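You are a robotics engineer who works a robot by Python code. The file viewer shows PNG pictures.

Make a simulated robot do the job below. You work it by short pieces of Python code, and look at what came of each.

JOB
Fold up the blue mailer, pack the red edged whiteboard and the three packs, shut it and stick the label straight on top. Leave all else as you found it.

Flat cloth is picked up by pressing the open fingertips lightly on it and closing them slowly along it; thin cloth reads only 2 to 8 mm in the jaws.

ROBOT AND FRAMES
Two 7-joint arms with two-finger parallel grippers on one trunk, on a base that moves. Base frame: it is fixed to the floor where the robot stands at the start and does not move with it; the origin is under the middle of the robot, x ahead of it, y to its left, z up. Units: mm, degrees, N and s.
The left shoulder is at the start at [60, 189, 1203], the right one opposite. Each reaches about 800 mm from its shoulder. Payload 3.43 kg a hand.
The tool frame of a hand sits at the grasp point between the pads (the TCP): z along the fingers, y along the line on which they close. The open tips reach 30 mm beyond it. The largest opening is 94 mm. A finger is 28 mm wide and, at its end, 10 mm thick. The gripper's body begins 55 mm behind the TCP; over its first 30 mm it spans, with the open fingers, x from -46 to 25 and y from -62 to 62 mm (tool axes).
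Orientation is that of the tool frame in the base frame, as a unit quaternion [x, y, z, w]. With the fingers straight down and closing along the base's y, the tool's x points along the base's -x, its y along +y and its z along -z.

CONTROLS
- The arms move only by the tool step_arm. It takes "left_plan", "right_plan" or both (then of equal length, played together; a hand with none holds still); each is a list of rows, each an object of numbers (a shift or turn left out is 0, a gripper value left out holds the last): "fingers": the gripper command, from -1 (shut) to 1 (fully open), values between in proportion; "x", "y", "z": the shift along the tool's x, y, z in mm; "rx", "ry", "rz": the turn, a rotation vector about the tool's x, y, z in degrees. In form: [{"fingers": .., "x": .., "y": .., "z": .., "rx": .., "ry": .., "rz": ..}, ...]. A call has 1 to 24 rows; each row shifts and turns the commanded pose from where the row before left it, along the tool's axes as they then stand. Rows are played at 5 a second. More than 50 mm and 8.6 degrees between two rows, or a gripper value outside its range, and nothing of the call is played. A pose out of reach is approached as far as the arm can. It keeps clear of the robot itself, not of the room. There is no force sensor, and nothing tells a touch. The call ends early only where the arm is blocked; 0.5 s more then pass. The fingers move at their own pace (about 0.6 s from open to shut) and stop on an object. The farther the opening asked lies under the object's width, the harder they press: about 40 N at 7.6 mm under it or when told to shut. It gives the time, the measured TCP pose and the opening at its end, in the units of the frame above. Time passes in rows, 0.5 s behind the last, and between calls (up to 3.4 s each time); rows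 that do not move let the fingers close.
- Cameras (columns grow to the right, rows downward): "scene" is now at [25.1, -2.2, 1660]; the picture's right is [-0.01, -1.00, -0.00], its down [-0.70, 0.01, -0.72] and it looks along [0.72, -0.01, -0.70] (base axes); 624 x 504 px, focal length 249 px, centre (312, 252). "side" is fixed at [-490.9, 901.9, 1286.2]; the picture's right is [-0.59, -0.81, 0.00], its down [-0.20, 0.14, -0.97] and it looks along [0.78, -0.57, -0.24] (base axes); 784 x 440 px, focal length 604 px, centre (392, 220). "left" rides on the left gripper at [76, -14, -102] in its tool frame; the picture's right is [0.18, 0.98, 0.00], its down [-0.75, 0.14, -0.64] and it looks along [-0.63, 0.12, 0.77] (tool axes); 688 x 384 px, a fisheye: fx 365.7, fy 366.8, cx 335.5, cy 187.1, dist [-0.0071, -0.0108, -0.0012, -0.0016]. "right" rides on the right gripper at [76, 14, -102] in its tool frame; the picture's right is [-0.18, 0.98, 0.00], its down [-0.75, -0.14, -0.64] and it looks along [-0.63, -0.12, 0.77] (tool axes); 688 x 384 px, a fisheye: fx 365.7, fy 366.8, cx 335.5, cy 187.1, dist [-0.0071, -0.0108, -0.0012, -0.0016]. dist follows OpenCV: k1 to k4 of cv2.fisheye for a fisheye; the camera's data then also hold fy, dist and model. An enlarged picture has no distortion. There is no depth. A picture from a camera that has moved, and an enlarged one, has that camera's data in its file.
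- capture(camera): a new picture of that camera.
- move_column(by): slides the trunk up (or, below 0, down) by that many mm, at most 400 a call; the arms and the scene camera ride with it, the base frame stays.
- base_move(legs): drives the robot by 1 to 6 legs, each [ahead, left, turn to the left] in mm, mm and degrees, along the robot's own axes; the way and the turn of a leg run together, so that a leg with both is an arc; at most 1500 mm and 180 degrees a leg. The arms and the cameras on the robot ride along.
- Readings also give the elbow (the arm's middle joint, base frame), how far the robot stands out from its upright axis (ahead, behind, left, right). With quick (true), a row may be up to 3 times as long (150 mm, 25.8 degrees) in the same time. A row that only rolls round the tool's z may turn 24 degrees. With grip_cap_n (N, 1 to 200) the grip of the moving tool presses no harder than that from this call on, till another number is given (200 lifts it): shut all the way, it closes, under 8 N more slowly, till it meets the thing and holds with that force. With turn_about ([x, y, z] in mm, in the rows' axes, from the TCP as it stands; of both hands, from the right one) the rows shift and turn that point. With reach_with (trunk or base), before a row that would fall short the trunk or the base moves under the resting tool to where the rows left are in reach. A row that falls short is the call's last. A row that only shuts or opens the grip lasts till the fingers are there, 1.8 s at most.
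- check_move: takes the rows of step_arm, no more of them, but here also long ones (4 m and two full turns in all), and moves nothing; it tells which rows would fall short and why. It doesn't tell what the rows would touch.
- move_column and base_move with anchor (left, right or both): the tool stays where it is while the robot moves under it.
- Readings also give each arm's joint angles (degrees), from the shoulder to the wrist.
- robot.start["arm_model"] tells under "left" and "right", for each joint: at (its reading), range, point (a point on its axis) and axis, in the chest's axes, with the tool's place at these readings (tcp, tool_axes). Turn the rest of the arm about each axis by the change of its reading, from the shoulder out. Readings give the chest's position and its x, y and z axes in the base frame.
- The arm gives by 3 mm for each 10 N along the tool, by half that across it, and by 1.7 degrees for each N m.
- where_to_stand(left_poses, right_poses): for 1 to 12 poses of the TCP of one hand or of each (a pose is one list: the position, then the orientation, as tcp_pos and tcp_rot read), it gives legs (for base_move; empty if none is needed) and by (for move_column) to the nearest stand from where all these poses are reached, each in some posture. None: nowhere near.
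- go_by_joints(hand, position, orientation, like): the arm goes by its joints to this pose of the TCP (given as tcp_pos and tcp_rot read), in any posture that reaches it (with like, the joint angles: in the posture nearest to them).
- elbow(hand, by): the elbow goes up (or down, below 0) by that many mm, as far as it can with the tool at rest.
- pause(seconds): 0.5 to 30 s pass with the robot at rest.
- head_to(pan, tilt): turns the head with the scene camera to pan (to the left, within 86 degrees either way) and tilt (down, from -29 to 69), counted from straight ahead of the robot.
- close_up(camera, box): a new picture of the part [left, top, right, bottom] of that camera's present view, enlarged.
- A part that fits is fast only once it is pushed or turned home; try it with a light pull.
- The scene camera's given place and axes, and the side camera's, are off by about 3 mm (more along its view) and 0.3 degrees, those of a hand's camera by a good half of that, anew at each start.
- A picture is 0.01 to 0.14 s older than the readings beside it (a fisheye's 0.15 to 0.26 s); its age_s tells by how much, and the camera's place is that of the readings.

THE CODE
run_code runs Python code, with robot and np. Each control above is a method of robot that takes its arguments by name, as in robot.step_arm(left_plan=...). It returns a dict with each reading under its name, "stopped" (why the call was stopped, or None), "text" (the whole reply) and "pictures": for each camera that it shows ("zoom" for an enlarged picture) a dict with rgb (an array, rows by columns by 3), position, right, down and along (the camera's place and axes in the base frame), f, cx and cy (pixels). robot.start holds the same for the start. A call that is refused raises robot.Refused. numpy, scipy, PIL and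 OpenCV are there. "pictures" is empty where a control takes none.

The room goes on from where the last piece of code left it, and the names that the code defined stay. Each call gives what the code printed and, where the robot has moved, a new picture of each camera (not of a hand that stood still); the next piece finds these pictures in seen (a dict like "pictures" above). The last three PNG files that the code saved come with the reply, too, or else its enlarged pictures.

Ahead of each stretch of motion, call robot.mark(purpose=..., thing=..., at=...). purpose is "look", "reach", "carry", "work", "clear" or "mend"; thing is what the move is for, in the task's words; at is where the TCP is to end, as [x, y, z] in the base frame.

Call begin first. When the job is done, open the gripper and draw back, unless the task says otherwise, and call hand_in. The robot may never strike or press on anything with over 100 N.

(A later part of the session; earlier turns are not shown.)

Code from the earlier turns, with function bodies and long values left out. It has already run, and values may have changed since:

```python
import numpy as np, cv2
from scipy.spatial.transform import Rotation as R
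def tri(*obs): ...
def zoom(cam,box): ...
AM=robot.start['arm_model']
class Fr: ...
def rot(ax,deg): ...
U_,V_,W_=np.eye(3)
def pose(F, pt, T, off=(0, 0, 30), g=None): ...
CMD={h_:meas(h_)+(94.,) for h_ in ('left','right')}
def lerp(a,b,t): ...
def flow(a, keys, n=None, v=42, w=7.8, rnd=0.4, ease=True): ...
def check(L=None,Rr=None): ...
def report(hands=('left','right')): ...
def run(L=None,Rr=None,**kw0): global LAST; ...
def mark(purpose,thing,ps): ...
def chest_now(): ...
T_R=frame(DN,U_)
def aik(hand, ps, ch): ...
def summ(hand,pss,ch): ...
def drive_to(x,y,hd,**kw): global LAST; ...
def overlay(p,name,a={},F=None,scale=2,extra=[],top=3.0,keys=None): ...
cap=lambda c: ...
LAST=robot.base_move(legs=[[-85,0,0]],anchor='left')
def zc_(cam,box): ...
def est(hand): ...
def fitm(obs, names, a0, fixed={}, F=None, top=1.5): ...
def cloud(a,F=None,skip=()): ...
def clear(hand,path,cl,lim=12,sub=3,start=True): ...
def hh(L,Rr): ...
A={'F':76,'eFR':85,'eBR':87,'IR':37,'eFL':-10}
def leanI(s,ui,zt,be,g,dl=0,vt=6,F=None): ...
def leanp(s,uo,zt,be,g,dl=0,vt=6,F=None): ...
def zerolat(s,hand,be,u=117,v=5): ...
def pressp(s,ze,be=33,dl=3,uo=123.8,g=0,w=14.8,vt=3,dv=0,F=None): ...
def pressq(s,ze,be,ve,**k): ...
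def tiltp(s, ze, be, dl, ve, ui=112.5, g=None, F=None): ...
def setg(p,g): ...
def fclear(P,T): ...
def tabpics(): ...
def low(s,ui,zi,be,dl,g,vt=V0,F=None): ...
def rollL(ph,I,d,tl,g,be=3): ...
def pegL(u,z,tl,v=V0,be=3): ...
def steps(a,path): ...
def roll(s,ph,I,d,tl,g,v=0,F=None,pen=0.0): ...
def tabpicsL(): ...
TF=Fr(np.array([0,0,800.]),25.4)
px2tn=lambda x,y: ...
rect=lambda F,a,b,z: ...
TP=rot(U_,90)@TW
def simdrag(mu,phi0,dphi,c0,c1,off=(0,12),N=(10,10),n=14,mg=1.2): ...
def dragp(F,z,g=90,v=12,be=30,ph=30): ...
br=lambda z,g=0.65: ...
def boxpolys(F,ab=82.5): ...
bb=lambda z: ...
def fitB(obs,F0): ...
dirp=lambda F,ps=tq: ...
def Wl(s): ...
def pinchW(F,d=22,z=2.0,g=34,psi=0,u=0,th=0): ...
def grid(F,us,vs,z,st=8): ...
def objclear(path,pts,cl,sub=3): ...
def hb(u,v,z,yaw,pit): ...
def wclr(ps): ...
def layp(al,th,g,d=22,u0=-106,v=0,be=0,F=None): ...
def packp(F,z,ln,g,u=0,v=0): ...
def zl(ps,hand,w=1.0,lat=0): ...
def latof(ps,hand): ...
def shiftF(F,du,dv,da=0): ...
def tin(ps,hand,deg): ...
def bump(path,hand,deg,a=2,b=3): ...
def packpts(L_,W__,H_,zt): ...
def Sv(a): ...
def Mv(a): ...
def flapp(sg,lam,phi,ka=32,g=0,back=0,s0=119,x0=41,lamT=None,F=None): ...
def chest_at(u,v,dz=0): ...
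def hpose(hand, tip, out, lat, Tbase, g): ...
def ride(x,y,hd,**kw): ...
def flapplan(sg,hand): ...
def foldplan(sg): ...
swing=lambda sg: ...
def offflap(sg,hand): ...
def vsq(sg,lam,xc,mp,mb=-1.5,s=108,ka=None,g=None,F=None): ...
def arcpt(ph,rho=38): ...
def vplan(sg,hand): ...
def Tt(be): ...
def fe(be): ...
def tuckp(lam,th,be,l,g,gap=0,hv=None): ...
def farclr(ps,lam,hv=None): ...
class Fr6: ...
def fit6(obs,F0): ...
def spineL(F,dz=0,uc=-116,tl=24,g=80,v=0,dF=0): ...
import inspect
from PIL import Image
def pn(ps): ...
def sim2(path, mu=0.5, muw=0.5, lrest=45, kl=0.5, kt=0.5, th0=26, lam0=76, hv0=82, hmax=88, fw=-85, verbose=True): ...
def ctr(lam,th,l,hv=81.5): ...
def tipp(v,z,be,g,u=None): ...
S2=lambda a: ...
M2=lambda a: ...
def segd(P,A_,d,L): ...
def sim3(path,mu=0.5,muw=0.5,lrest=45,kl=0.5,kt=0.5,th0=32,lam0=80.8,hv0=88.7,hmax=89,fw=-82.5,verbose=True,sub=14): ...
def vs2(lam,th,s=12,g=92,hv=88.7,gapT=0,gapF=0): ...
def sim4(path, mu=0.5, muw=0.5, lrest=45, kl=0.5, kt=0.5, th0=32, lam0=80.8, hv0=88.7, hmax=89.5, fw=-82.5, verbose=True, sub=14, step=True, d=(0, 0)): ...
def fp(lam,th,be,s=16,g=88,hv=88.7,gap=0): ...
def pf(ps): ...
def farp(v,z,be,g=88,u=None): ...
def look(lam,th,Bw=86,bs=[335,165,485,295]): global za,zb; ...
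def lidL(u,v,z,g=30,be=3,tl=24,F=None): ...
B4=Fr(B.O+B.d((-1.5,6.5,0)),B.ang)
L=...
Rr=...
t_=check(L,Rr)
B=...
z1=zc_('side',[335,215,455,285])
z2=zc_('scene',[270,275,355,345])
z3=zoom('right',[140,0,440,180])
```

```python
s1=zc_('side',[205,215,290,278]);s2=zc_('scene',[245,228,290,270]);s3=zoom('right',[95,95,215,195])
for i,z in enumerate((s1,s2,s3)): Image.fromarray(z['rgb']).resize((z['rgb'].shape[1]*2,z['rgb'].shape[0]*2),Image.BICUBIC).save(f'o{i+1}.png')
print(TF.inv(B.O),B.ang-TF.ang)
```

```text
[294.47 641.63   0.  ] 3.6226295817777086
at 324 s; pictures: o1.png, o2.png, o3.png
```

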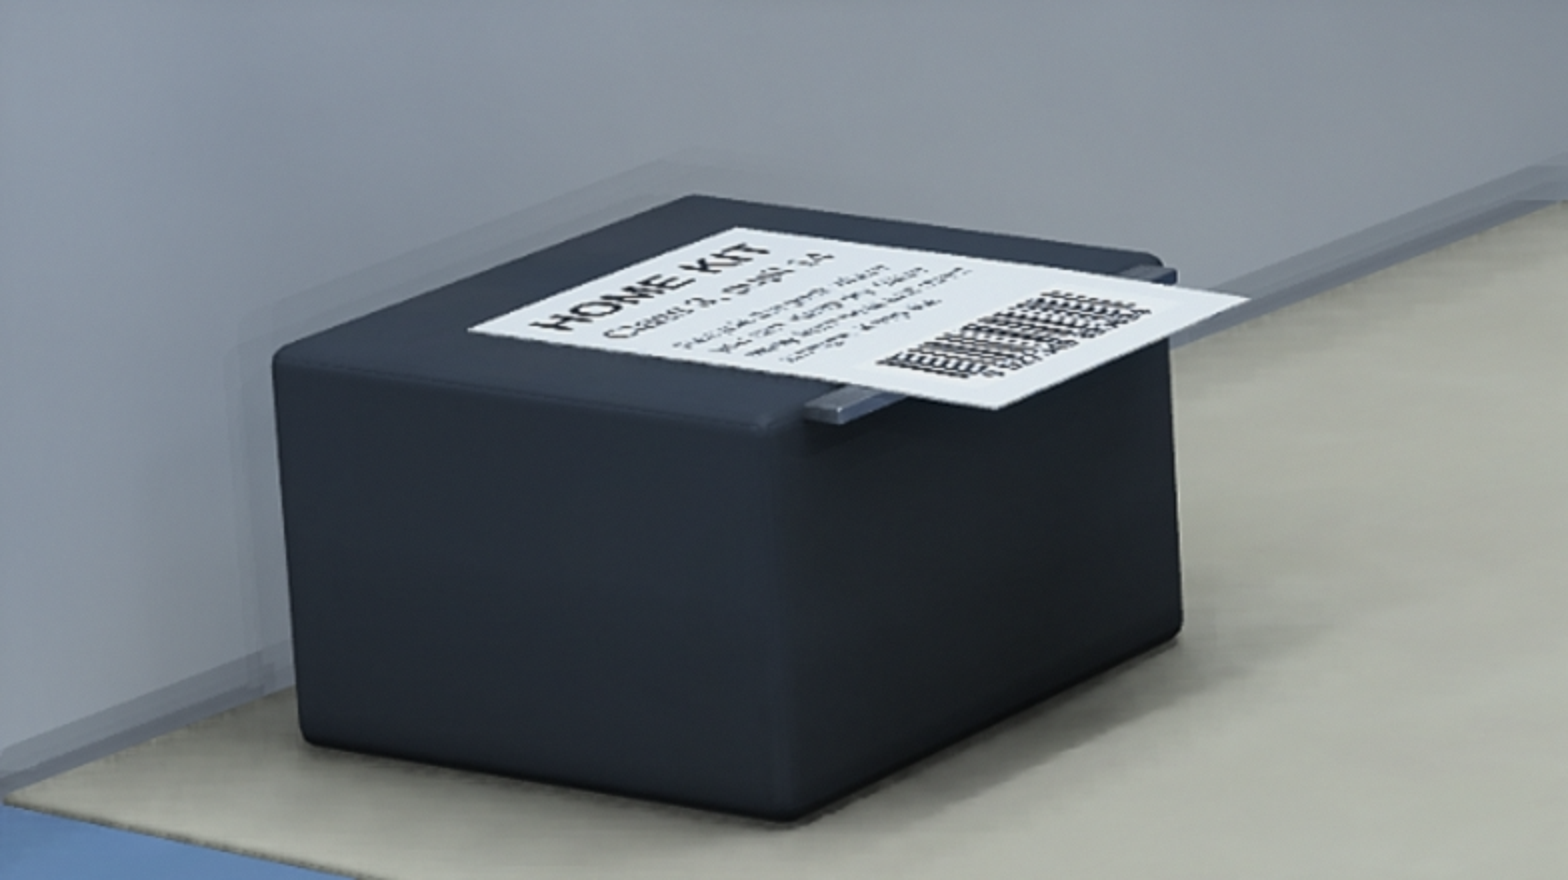

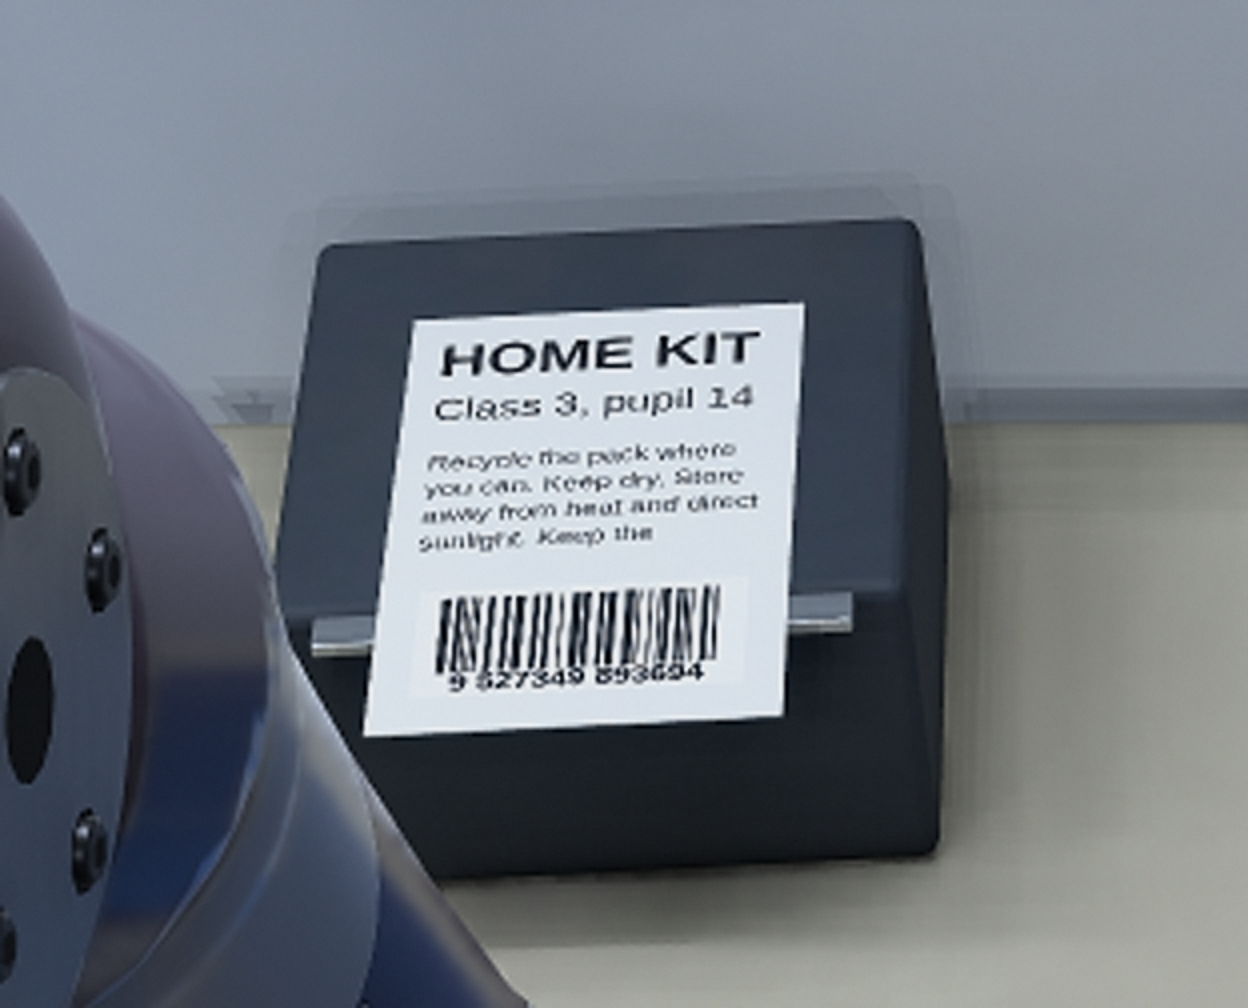

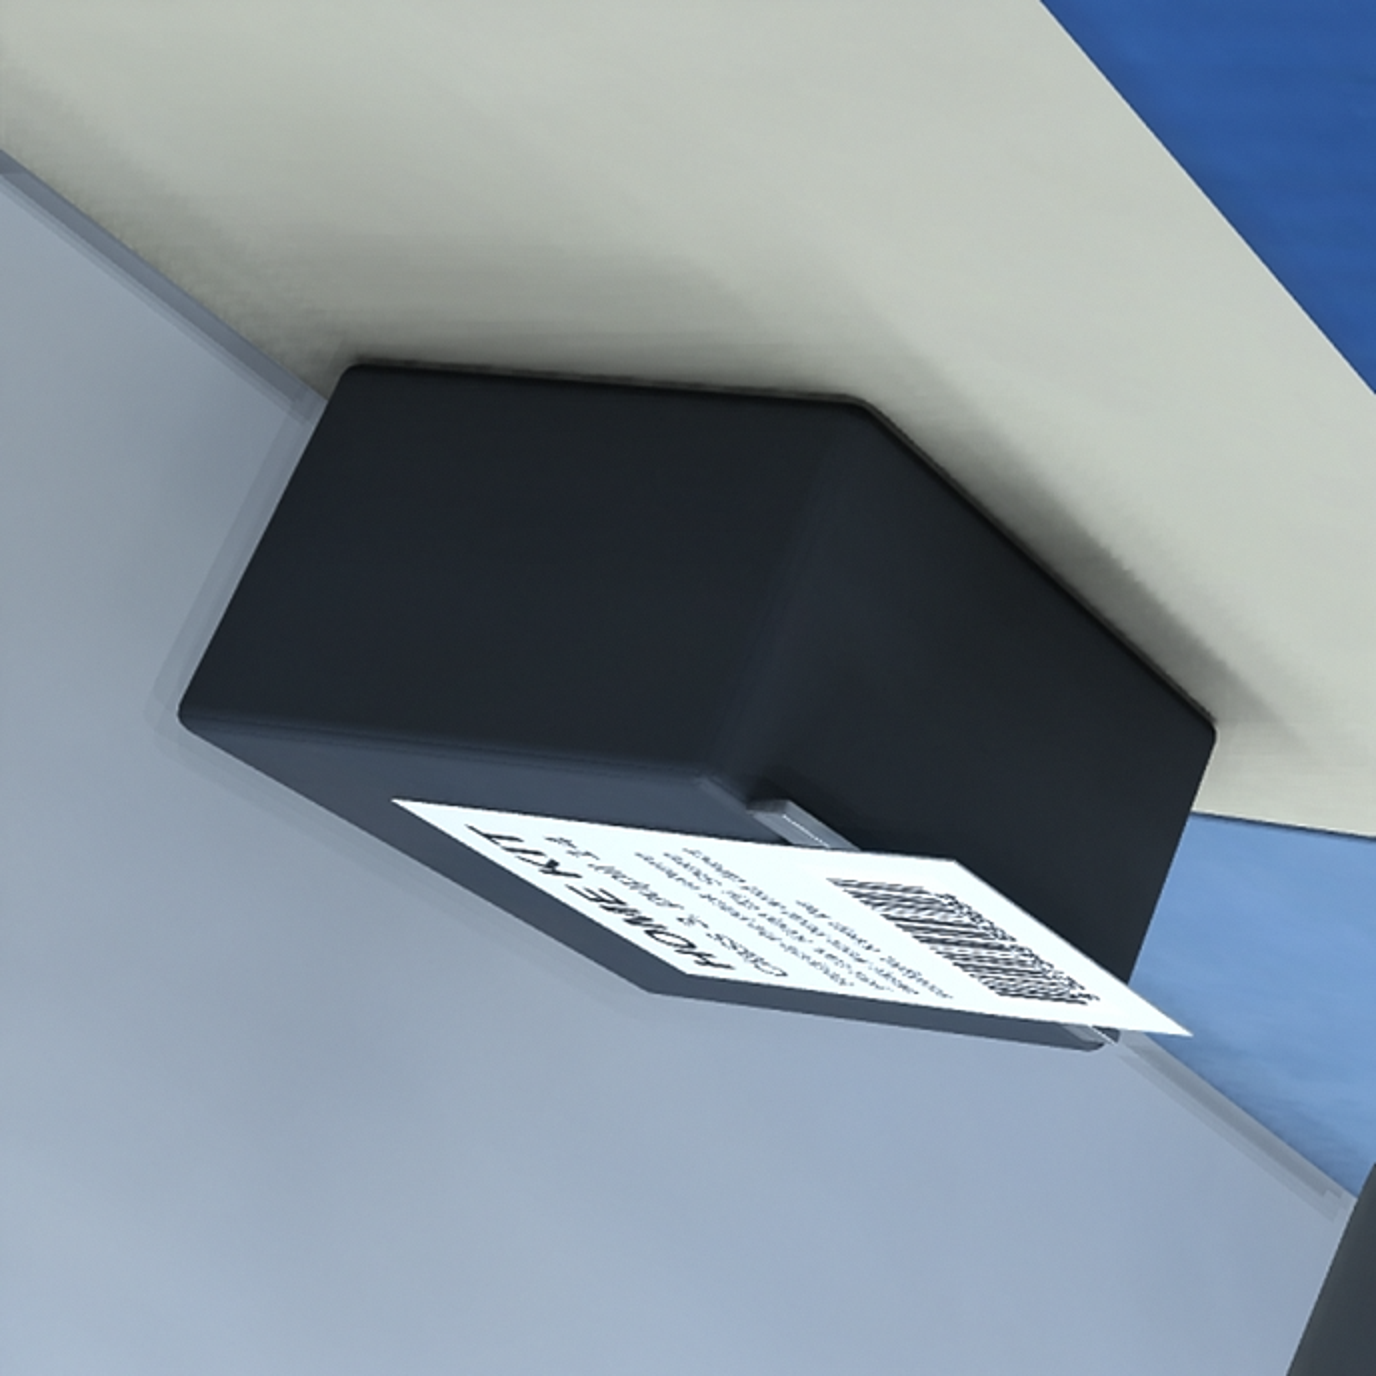

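```python
c1=[(468,329),(738,227),(1251,299),(997,410)];c2=[(414,320),(805,302),(783,715),(363,737)];c3=[(703,976),(391,799),(955,861),(1193,1037)]
Ps=[]
for a,b,c in zip(c1,c2,c3):
    x,r=tri((s1,a[0]/2,a[1]/2),(s2,b[0]/2,b[1]/2),(s3,c[0]/2,c[1]/2));x2,r2=tri((s1,a[0]/2,a[1]/2),(s2,b[0]/2,b[1]/2));Ps.append(x);print(TF.inv(x).round(1),r,TF.inv(x2).round(1),r2)
Ps=np.array(Ps);Q_=np.array([TF.inv(p) for p in Ps])
print('sides',[round(float(np.linalg.norm(Ps[i]-Ps[(i+1)%4])),1) for i in range(4)])
ax=(Q_[0]-Q_[3]+Q_[1]-Q_[2]);print('axis',np.degrees(np.arctan2(-ax[0],ax[1])));ax2=(Q_[1]-Q_[0]+Q_[2]-Q_[3]);print(np.degrees(np.arctan2(ax2[1],ax2[0])))
LB=Fr(np.array([*((Ps[2]+Ps[3])/2)[:2],TF.O[2]]),TF.ang+np.degrees(np.arctan2(-ax[0],ax[1])))
print('bar',LB.inv(tri((s1,840/2,407/2),(s2,313/2,646/2))[0]),LB.inv(tri((s1,1176/2,270/2),(s2,852/2,621/2),(s3,783/2,812/2))[0]))
B5=fitB([(z2,(165,912),(-120,-85,0)),(z2,(1108,830),(120,-85,0)),(z2,(130,745),(-122,-79,77)),(z2,(1141,662),(122,-79,77)),(z2,(1024,128),(122,85,77)),(z1,(975,810),(-121,-85,0)),(z1,(178,697),(-121,84,0)),(z1,(1384,461),(119,-85,0)),(z1,(1395,121),(121,-85,77))],B)
An=fitm([(z2,(600,146),'B',(2,3)),(z2,(600,688),'Lid',(2,3)),(z2,(1083,648),'Lid',2),(z1,(1328,134),'Lid',2),(z1,(962,405),'Lid',3),(z2,(400,745),'F',(6,7)),(z2,(900,703),'F',(2,3))],['B','Lid','F'],[85,95,88],F=B5,top=1.5)
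print(TF.inv(B5.O),B5.ang-TF.ang)
```

```text
[ 47.3 996.7  73.8] [1.0, 1.2, 1.9] [ 47.2 996.4  75.1] [0.3, 0.3]
[ 124.3 1003.    73.6] [0.9, 1.2, 1.3] [ 123.4 1001.7   75. ] [0.3, 0.3]
[131.7 889.   73. ] [0.8, 1.0, 1.1] [131.1 888.1  74.2] [0.3, 0.3]
[ 55.6 884.   73. ] [0.8, 1.1, 1.0] [ 54.9 882.8  73.9] [0.3, 0.3]
sides [77.2, 114.3, 76.3, 113.0]
axis 3.9566832292811123
4.1860983266925595
bar [-50.22  23.33  74.42] [50.16 24.45 72.56]
[1.34 2.16 0.  ] 1.401127379413301 [1.3 1.6 1.3 1.3 0.1 0.4 0.2 0.8 0.6]
{'B': np.float64(86.6), 'Lid': np.float64(93.7), 'F': np.float64(73.5)} [  2.6   0.6   1.4   0.8   2.4  -0.5  -4.8  -0.1 -17.   39.5]
[295.67 643.87   0.  ] 5.023756961191008
at 324 s; pictures: none, as the robot has not moved
```

```python
B=B5
LB=Fr(LB.O,TF.ang+4.05);ZL=73.8
SG=12
def labp(F,u,v,z,g,d=17,pit=0,sg=None):
    # label's near-edge centre at (u,v,z) of frame F; pinch d deep; pitch pit>0 = far end down
    sg=SG if sg is None else sg;Rm=rot(U_,-pit)
    return pose(F,np.array([u,v,z])+Rm@np.array([0,d,0]),Rm@rot(W_,-sg)@TP,off=(0,0,30),g=g)
print(TP)
pk=labp(LB,0,0,ZL,24);pl_=labp(B,19,-57,93,0,pit=6)
for ps in (pk,pl_): summ('left',[ps],chest_now())
check([pk]);check([pl_])
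print(robot.where_to_stand(left_poses=[[*p[0],*R.from_matrix(p[1]).as_quat()] for p in (pk,pl_)])['text'])
```

```text
[[-1.  0.  0.]
 [ 0.  0.  1.]
 [ 0.  1. -0.]]
  left NONE
  left (14, array([-39.,  46.,  92.,  28.,  33., -72., -96.]), array([-39.,  83.,   7., 103.,  32., -94., -82.]))
CHECK: left hand would fall short: row 1 (row 1: the arm would meet the robot's body; short by 22.0 mm and 6.0 degrees; the last pose is in reach with the trunk moved by -200.0 mm; with reach_with the robot looks for a place from which the rows are in reach)
CHECK: every row is in reach
legs: [[75.0, 0.0, 0.0]]
by: -200.0
at 324 s; pictures: scene, side
```

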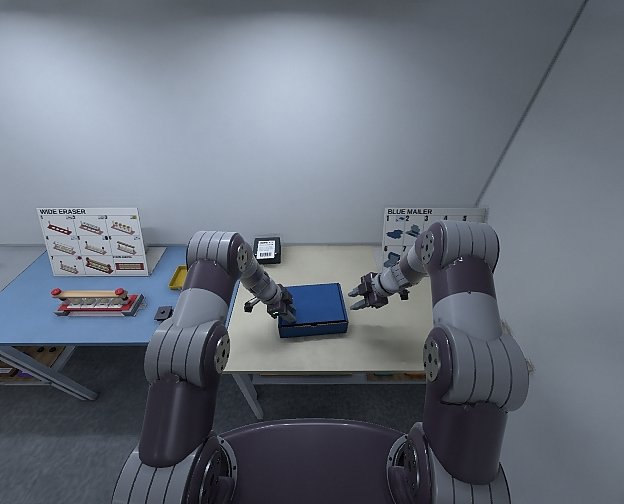

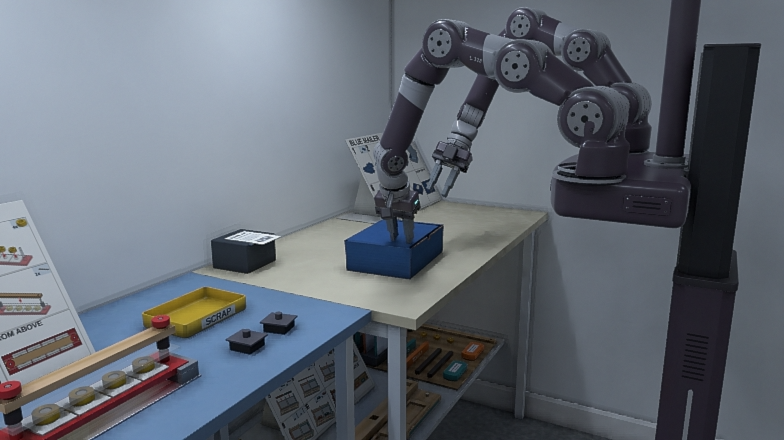

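```python
print(LAST['text'])
ch=chest_now();fw=ch[1][:,0]
for dv in (0,30,50,70,90):
    for dz in (0,-40,-80):
        c_=(ch[0]+fw*dv+W_*dz,ch[1]);o=[]
        for ps in (pk,pl_):
            s=aik('left',ps,c_);s=s[np.abs(s[:,4])<110] if len(s) else s
            o.append('NONE' if len(s)==0 else (len(s),s[len(s)//2].round(0).tolist()))
        print(dv,dz,o)
print(AM['left']['range'])
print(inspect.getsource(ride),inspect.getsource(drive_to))
```

```text
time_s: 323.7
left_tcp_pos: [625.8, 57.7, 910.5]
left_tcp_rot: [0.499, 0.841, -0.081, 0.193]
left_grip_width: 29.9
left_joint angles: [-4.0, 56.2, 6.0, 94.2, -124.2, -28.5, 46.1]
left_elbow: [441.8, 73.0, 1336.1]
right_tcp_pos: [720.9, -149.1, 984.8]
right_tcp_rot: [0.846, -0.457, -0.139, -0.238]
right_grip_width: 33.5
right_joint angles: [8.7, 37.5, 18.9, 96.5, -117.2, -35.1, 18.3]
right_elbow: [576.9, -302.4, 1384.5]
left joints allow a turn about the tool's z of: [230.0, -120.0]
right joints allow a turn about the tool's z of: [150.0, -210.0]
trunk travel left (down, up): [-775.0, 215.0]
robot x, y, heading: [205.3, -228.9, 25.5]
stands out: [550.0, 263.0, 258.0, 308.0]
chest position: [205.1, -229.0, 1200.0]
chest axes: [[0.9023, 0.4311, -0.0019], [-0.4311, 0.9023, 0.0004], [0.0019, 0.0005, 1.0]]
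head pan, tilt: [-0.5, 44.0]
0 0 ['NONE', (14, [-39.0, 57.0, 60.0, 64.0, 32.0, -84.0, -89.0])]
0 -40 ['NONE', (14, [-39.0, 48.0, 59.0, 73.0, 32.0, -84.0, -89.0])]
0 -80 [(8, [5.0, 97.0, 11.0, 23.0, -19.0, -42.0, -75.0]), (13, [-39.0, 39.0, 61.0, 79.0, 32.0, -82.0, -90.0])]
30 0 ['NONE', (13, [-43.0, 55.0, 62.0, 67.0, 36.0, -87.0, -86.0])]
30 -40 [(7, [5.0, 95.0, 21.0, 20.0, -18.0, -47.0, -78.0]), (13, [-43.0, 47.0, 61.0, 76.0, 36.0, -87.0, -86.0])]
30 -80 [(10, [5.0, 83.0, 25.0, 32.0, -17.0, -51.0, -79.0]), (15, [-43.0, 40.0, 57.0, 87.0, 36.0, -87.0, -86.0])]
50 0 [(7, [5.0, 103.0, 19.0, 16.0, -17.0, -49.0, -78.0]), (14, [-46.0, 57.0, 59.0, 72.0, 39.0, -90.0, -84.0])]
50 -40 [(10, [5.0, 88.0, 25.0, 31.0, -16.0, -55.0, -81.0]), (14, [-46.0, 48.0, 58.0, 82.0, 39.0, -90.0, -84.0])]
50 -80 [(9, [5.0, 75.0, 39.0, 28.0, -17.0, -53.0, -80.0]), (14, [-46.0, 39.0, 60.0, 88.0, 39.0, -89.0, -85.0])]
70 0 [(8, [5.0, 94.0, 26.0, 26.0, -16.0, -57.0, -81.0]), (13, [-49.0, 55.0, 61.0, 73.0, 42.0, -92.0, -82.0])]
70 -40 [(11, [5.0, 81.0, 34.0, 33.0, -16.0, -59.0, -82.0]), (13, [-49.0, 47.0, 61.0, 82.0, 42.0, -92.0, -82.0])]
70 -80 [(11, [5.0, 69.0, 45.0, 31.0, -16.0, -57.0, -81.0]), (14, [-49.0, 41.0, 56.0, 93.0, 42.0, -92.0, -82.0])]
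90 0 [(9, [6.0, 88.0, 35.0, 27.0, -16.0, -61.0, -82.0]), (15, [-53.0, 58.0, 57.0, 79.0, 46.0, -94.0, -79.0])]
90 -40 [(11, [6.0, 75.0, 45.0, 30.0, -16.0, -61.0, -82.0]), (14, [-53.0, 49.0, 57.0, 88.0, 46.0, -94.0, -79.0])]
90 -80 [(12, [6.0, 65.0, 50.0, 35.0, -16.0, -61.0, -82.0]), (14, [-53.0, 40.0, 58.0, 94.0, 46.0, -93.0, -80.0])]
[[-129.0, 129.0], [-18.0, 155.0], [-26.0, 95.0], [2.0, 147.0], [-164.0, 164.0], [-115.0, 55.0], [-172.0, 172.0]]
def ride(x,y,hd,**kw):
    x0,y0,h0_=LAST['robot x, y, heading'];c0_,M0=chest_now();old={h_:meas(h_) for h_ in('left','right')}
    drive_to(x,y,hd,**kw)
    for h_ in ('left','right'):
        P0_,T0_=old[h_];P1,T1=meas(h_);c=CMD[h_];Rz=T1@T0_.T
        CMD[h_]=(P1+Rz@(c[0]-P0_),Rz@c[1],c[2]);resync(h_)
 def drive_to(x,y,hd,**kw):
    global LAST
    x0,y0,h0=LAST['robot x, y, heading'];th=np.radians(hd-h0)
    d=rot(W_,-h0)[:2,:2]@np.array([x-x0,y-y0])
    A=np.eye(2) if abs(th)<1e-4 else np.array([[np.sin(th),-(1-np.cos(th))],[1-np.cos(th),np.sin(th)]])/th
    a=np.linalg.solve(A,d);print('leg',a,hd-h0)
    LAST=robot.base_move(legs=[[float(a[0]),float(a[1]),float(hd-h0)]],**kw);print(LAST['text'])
at 324 s; pictures: none, as the robot has not moved
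```

```python
def sm(hand,ps,c_):
    s=aik(hand,ps,c_);s=s[s[:,5]<0] if len(s) else s
    return 'NONE' if len(s)==0 else (len(s),s[0].round(0).tolist(),s[-1].round(0).tolist())
prR=pose(B,(19,30,78),rot(U_,10)@rot(V_,20)@T_R,off=(13,0,30),g=0)
for dz in (-90,-110,-130):
    c_=(ch[0]+W_*dz,ch[1]);print(dz)
    for n,h_,ps in (('nowL','left',CMD['left']),('nowR','right',CMD['right']),('pick','left',pk),('place','left',pl_),('press','right',prR)): print('  ',n,sm(h_,ps,c_))
```

```text
-90
   nowL (14, [-4.0, 11.0, 91.0, 18.0, -152.0, -57.0, 82.0], [-4.0, 40.0, 14.0, 92.0, -137.0, -36.0, 61.0])
   nowR (14, [9.0, -6.0, 92.0, 30.0, -144.0, -60.0, 57.0], [9.0, 33.0, 4.0, 105.0, -129.0, -41.0, 33.0])
   pick (7, [5.0, 96.0, 23.0, 3.0, -23.0, -34.0, -71.0], [5.0, 95.0, 4.0, 35.0, -18.0, -45.0, -77.0])
   place (14, [-39.0, 20.0, 93.0, 51.0, 34.0, -71.0, -98.0], [-39.0, 66.0, 7.0, 117.0, 32.0, -93.0, -83.0])
   press (12, [-11.0, 38.0, 68.0, 4.0, -158.0, -60.0, 85.0], [-11.0, 54.0, 5.0, 73.0, -150.0, -40.0, 73.0])
-110
   nowL (15, [-4.0, 8.0, 93.0, 14.0, -153.0, -61.0, 84.0], [-4.0, 40.0, 9.0, 96.0, -139.0, -37.0, 63.0])
   nowR (14, [9.0, -8.0, 93.0, 27.0, -145.0, -63.0, 59.0], [9.0, 26.0, 11.0, 100.0, -132.0, -43.0, 38.0])
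   pick (7, [5.0, 87.0, 30.0, 7.0, -22.0, -36.0, -72.0], [5.0, 91.0, 2.0, 43.0, -17.0, -47.0, -78.0])
   place (13, [-39.0, 16.0, 90.0, 58.0, 34.0, -71.0, -98.0], [-39.0, 59.0, 13.0, 116.0, 32.0, -91.0, -85.0])
   press (12, [-11.0, 35.0, 68.0, 5.0, -159.0, -61.0, 86.0], [-11.0, 53.0, 2.0, 75.0, -151.0, -41.0, 74.0])
-130
   nowL (16, [-4.0, 6.0, 92.0, 16.0, -153.0, -62.0, 85.0], [-4.0, 54.0, -25.0, 113.0, -141.0, -39.0, 65.0])
   nowR (16, [9.0, -10.0, 94.0, 24.0, -146.0, -67.0, 62.0], [9.0, 39.0, -19.0, 115.0, -134.0, -45.0, 40.0])
   pick (8, [5.0, 82.0, 37.0, 4.0, -23.0, -34.0, -71.0], [5.0, 85.0, 8.0, 44.0, -17.0, -47.0, -78.0])
   place (15, [-39.0, 10.0, 91.0, 61.0, 34.0, -69.0, -99.0], [-39.0, 74.0, -23.0, 137.0, 32.0, -91.0, -85.0])
   press (13, [-11.0, 33.0, 67.0, 6.0, -159.0, -63.0, 87.0], [-11.0, 62.0, -21.0, 86.0, -152.0, -43.0, 75.0])
at 324 s; pictures: none, as the robot has not moved
```

```python
L=[lidL(-84,-67.5,83,30,3,F=B4),lidL(-87,-64,99,30,5,F=B4),lidL(-92,-58,112,30,8,F=B4)]
mark('clear','blue mailer: let go of the shut lid',L[-1])
run(L)
mark('reach','label',pk)
LAST=robot.move_column(by=-105,anchor='both');print(LAST['stopped'],LAST['chest position']);report()
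z1=zc_('side',[335,215,455,285]);z2=zc_('scene',[262,255,362,335])
br(z1).resize((z1['rgb'].shape[1]*2,z1['rgb'].shape[0]*2),Image.BICUBIC).save('o1.png')
br(z2).resize((z2['rgb'].shape[1]*2,z2['rgb'].shape[0]*2),Image.BICUBIC).save('o2.png')
```

```text
left tip(box) [-80.54 -37.71 114.74] err [ 0.06 -0.03 -1.33] rot err [-0.24  0.05  0.04] grip 30.5 q [-3.1, 49.7, 7.3, 98.4, -119.9, -26.6, 39.8]
right tip(box) [128.24 -60.09 159.16] err [ 1.09  1.77 -0.04] rot err [-0.01  0.08  0.22] grip 33.5 q [8.6, 37.5, 18.9, 96.5, -117.2, -35.1, 18.4]
t 324.9 chest [205.5, -228.6, 1199.9]
None [205.0, -227.2, 1100.8]
left tip(box) [-80.73 -37.83 114.94] err [-0.13 -0.16 -1.13] rot err [-0.24  0.05  0.04] grip 30.5 q [-3.1, 37.1, 4.1, 101.6, -136.7, -34.5, 59.2]
right tip(box) [128.5  -60.24 159.56] err [1.35 1.62 0.36] rot err [-0.01  0.08  0.22] grip 33.5 q [8.7, 25.6, 15.1, 98.3, -131.5, -43.1, 36.7]
at 327 s; pictures: scene, left, side, o1.png, o2.png
```

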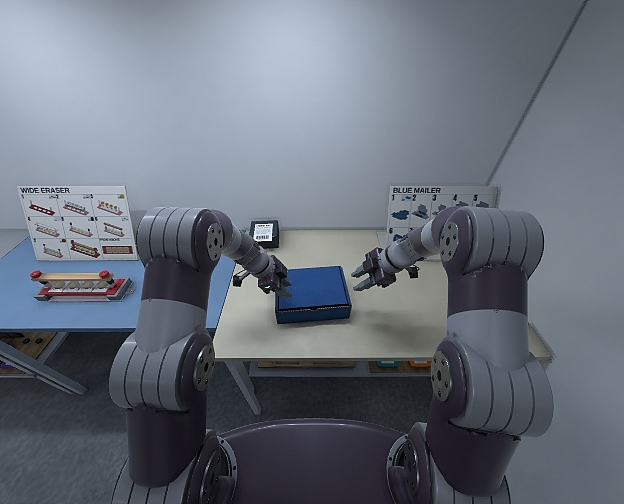

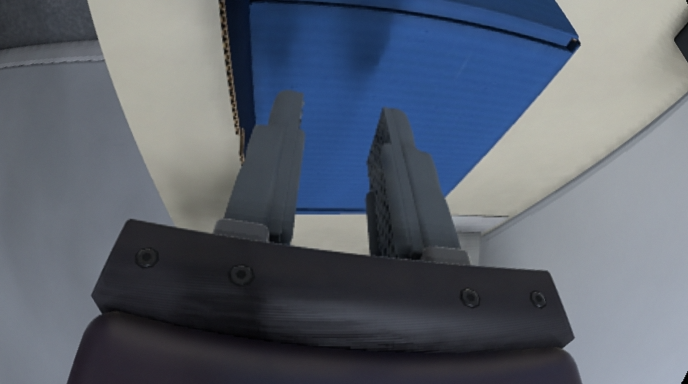

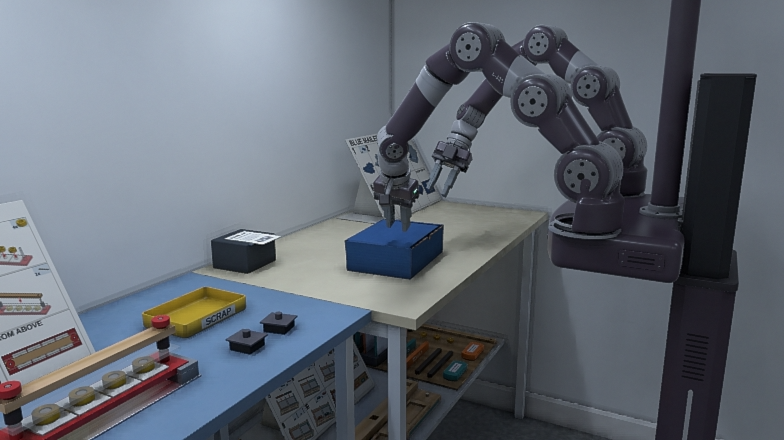

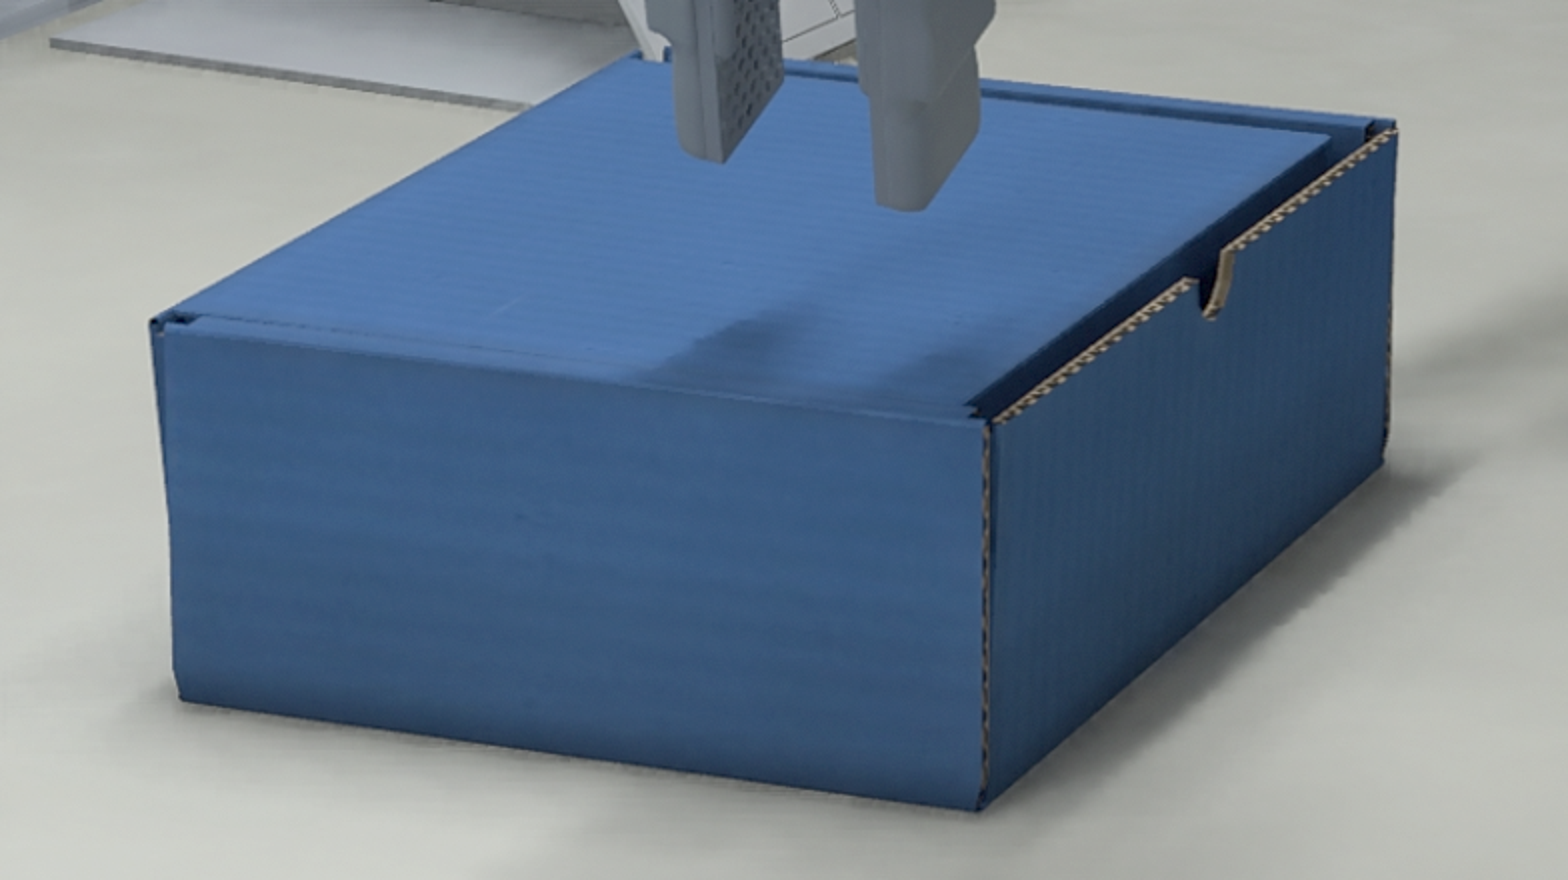

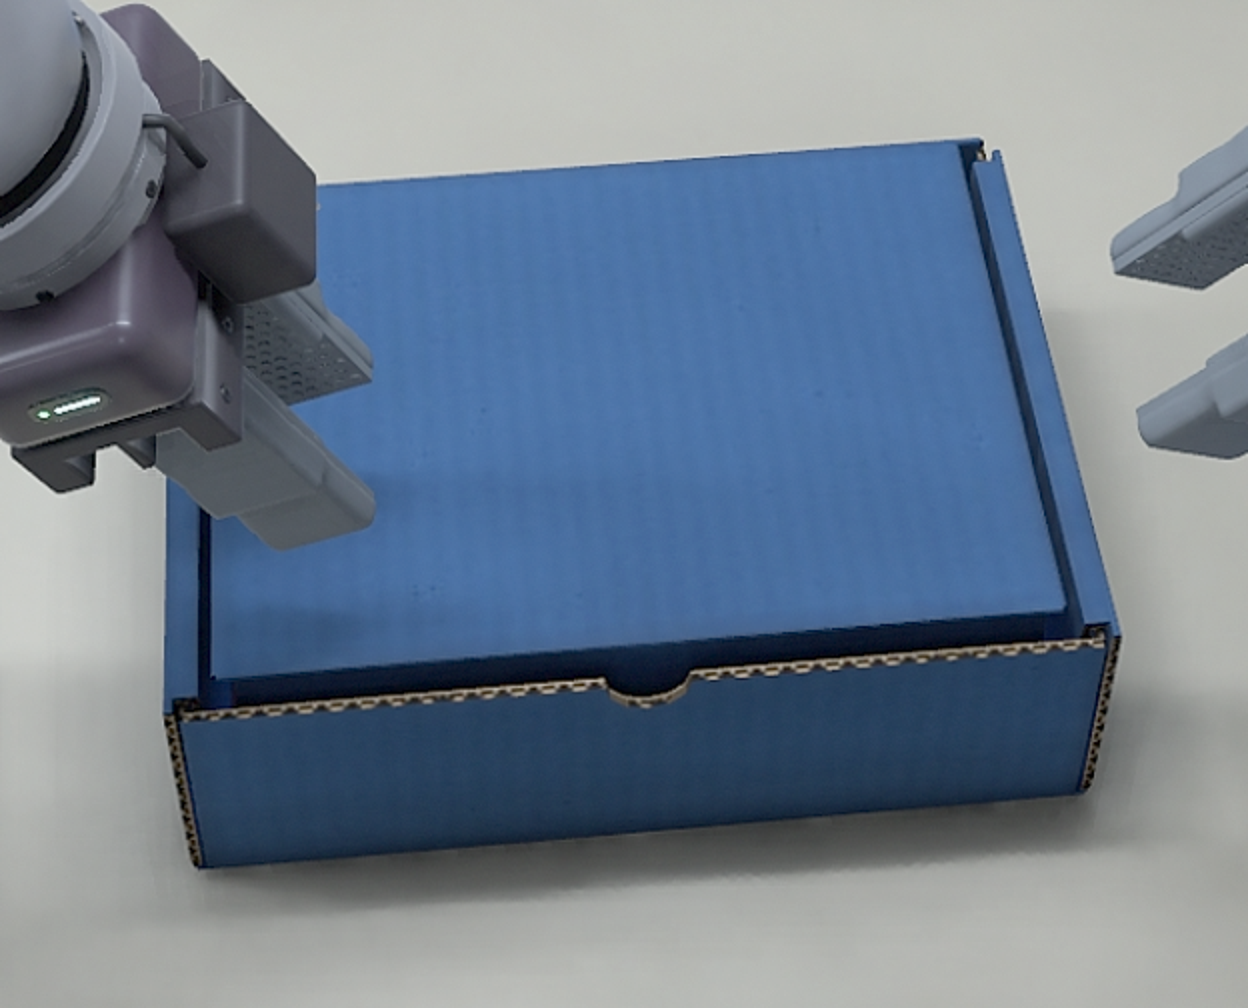

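```python
cl=CMD['left'];pre=labp(LB,0,-33,ZL,26)
def mid(t,p,g=None):
    m=lerp(cl,pre,t);return (TF.p(p),m[1],m[2] if g is None else g)
print(TF.inv(cl[0]),TF.inv(pre[0]))
keys=[mid(0.42,(140,680,135)),mid(0.9,(88,790,82)),pre]
L=flow(cl,keys,v=40,w=7.8);print(len(L),steps(cl,L))
Acl=dict(A,B=86,Lid=94,T=84,fL=93,fR=92,F=89)
CL=cloud(Acl,F=B)
clear('left',L,CL,lim=40);t_=check(L)
for ps in L[::3]+[L[-1]]: print(TF.inv(ps[0]).round(),sm('left',ps,chest_now()))
check(L+[labp(LB,0,0,ZL,26)])
```

```text
[206.75 594.81 143.23] [ 90.62 840.83  73.8 ]
12 [(13, 4.2), (24, 7.6), (24, 7.6), (24, 7.6), (24, 7.6), (24, 7.6), (25, 7.6), (26, 7.6), (26, 7.6), (26, 7.6), (37, 7.0), (18, 2.8)]
left near: {('tip-', 'F'): (39.7, 0), ('tip+', 'Lid'): (35.3, 0), ('tip-', 'Lid'): (23.8, 1), ('tip-', 'T'): (33.5, 0), ('tip-', 'eFL'): (29.6, 1), ('tip+', 'fL'): (36.3, 1), ('tip-', 'fL'): (23.8, 1), ('tip-', 'SL'): (18.7, 5), ('tip+', 'IL'): (35.5, 1), ('tip-', 'IL'): (21.6, 2), ('tip+', 'SL'): (36.2, 2), ('tip-', 'eBL'): (23.0, 5), ('fin-', 'SL'): (33.7, 6), ('tip-', 'B'): (24.1, 6), ('fin-', 'IL'): (38.9, 6), ('fin-', 'eBL'): (38.0, 6), ('fin-', 'B'): (39.0, 7), ('motor', 'SL'): (35.4, 9), ('motor', 'eBL'): (39.1, 9), ('motor', 'B'): (39.7, 9)}
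CHECK: every row is in reach
[199. 605. 142.] (15, [-2.0, 0.0, 94.0, 22.0, -152.0, -53.0, 79.0], [-2.0, 39.0, 0.0, 104.0, -132.0, -30.0, 53.0])
[155. 662. 136.] (14, [1.0, 0.0, 93.0, 30.0, -135.0, -27.0, 52.0], [1.0, 36.0, 12.0, 102.0, -72.0, -20.0, -15.0])
[120. 722. 115.] (14, [4.0, 16.0, 92.0, 25.0, -60.0, -20.0, -30.0], [4.0, 49.0, 10.0, 99.0, -27.0, -39.0, -66.0])
[ 91. 787.  84.] (13, [6.0, 50.0, 78.0, 7.0, -25.0, -37.0, -69.0], [6.0, 69.0, 9.0, 80.0, -17.0, -60.0, -80.0])
[ 91. 841.  74.] (9, [5.0, 76.0, 49.0, 5.0, -19.0, -42.0, -75.0], [5.0, 83.0, 10.0, 53.0, -15.0, -57.0, -82.0])
CHECK: every row is in reach
at 327 s; pictures: scene, side
```

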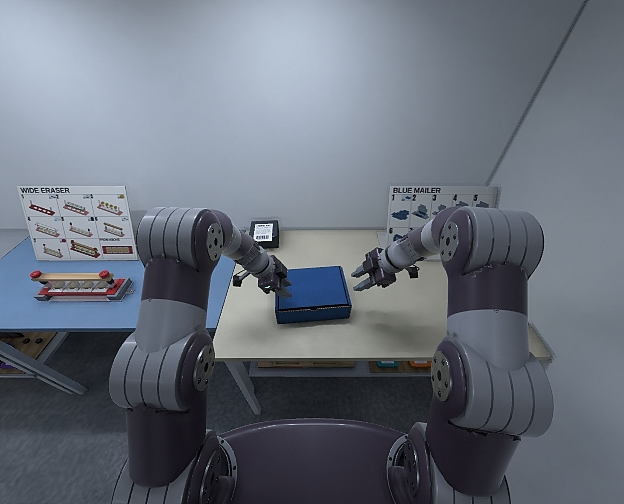

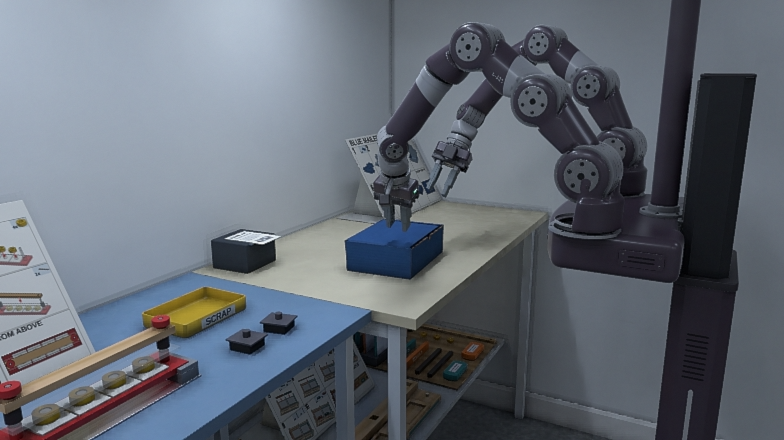

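```python
mark('reach','label',pk)
run(L)
E,P,C=est('left');print(LB.M.T@(P-CMD['left'][0]),LB.M.T@(C-CMD['left'][0]))
def labpoly(F,u=0,v=0,z=ZL): return F.p(np.array([(u-38.2,v+114,z),(u+38.2,v+114,z),(u+38.2,v,z),(u-38.2,v,z)]))
pl=cap('left');zl_=zoom('left',[220,0,520,200]);s1=zc_('side',[225,205,325,275])
overlay(zl_,'o1.png',A,F=B,keys=[],extra=[labpoly(LB)]);overlay(s1,'o2.png',A,F=B,keys=[],extra=[labpoly(LB)])
```

```text
left tip(box) [-179.26  241.61   73.38] err [ 1.03 -1.8  -0.3 ] rot err [-0.21  0.08  0.04] grip 26.3 q [4.7, 73.1, 43.4, 19.4, -17.4, -47.1, -77.9]
right tip(box) [128.21 -60.54 159.46] err [1.06 1.33 0.26] rot err [-0.01  0.08  0.22] grip 33.5 q [8.7, 25.5, 15.2, 98.4, -131.4, -43.0, 36.5]
t 330.3 chest [205.0, -227.0, 1100.8]
[ 1.06 -1.78 -0.3 ] [ 1.88 -0.77 -1.85]
at 330 s; pictures: scene, left, side, o1.png, o2.png
```

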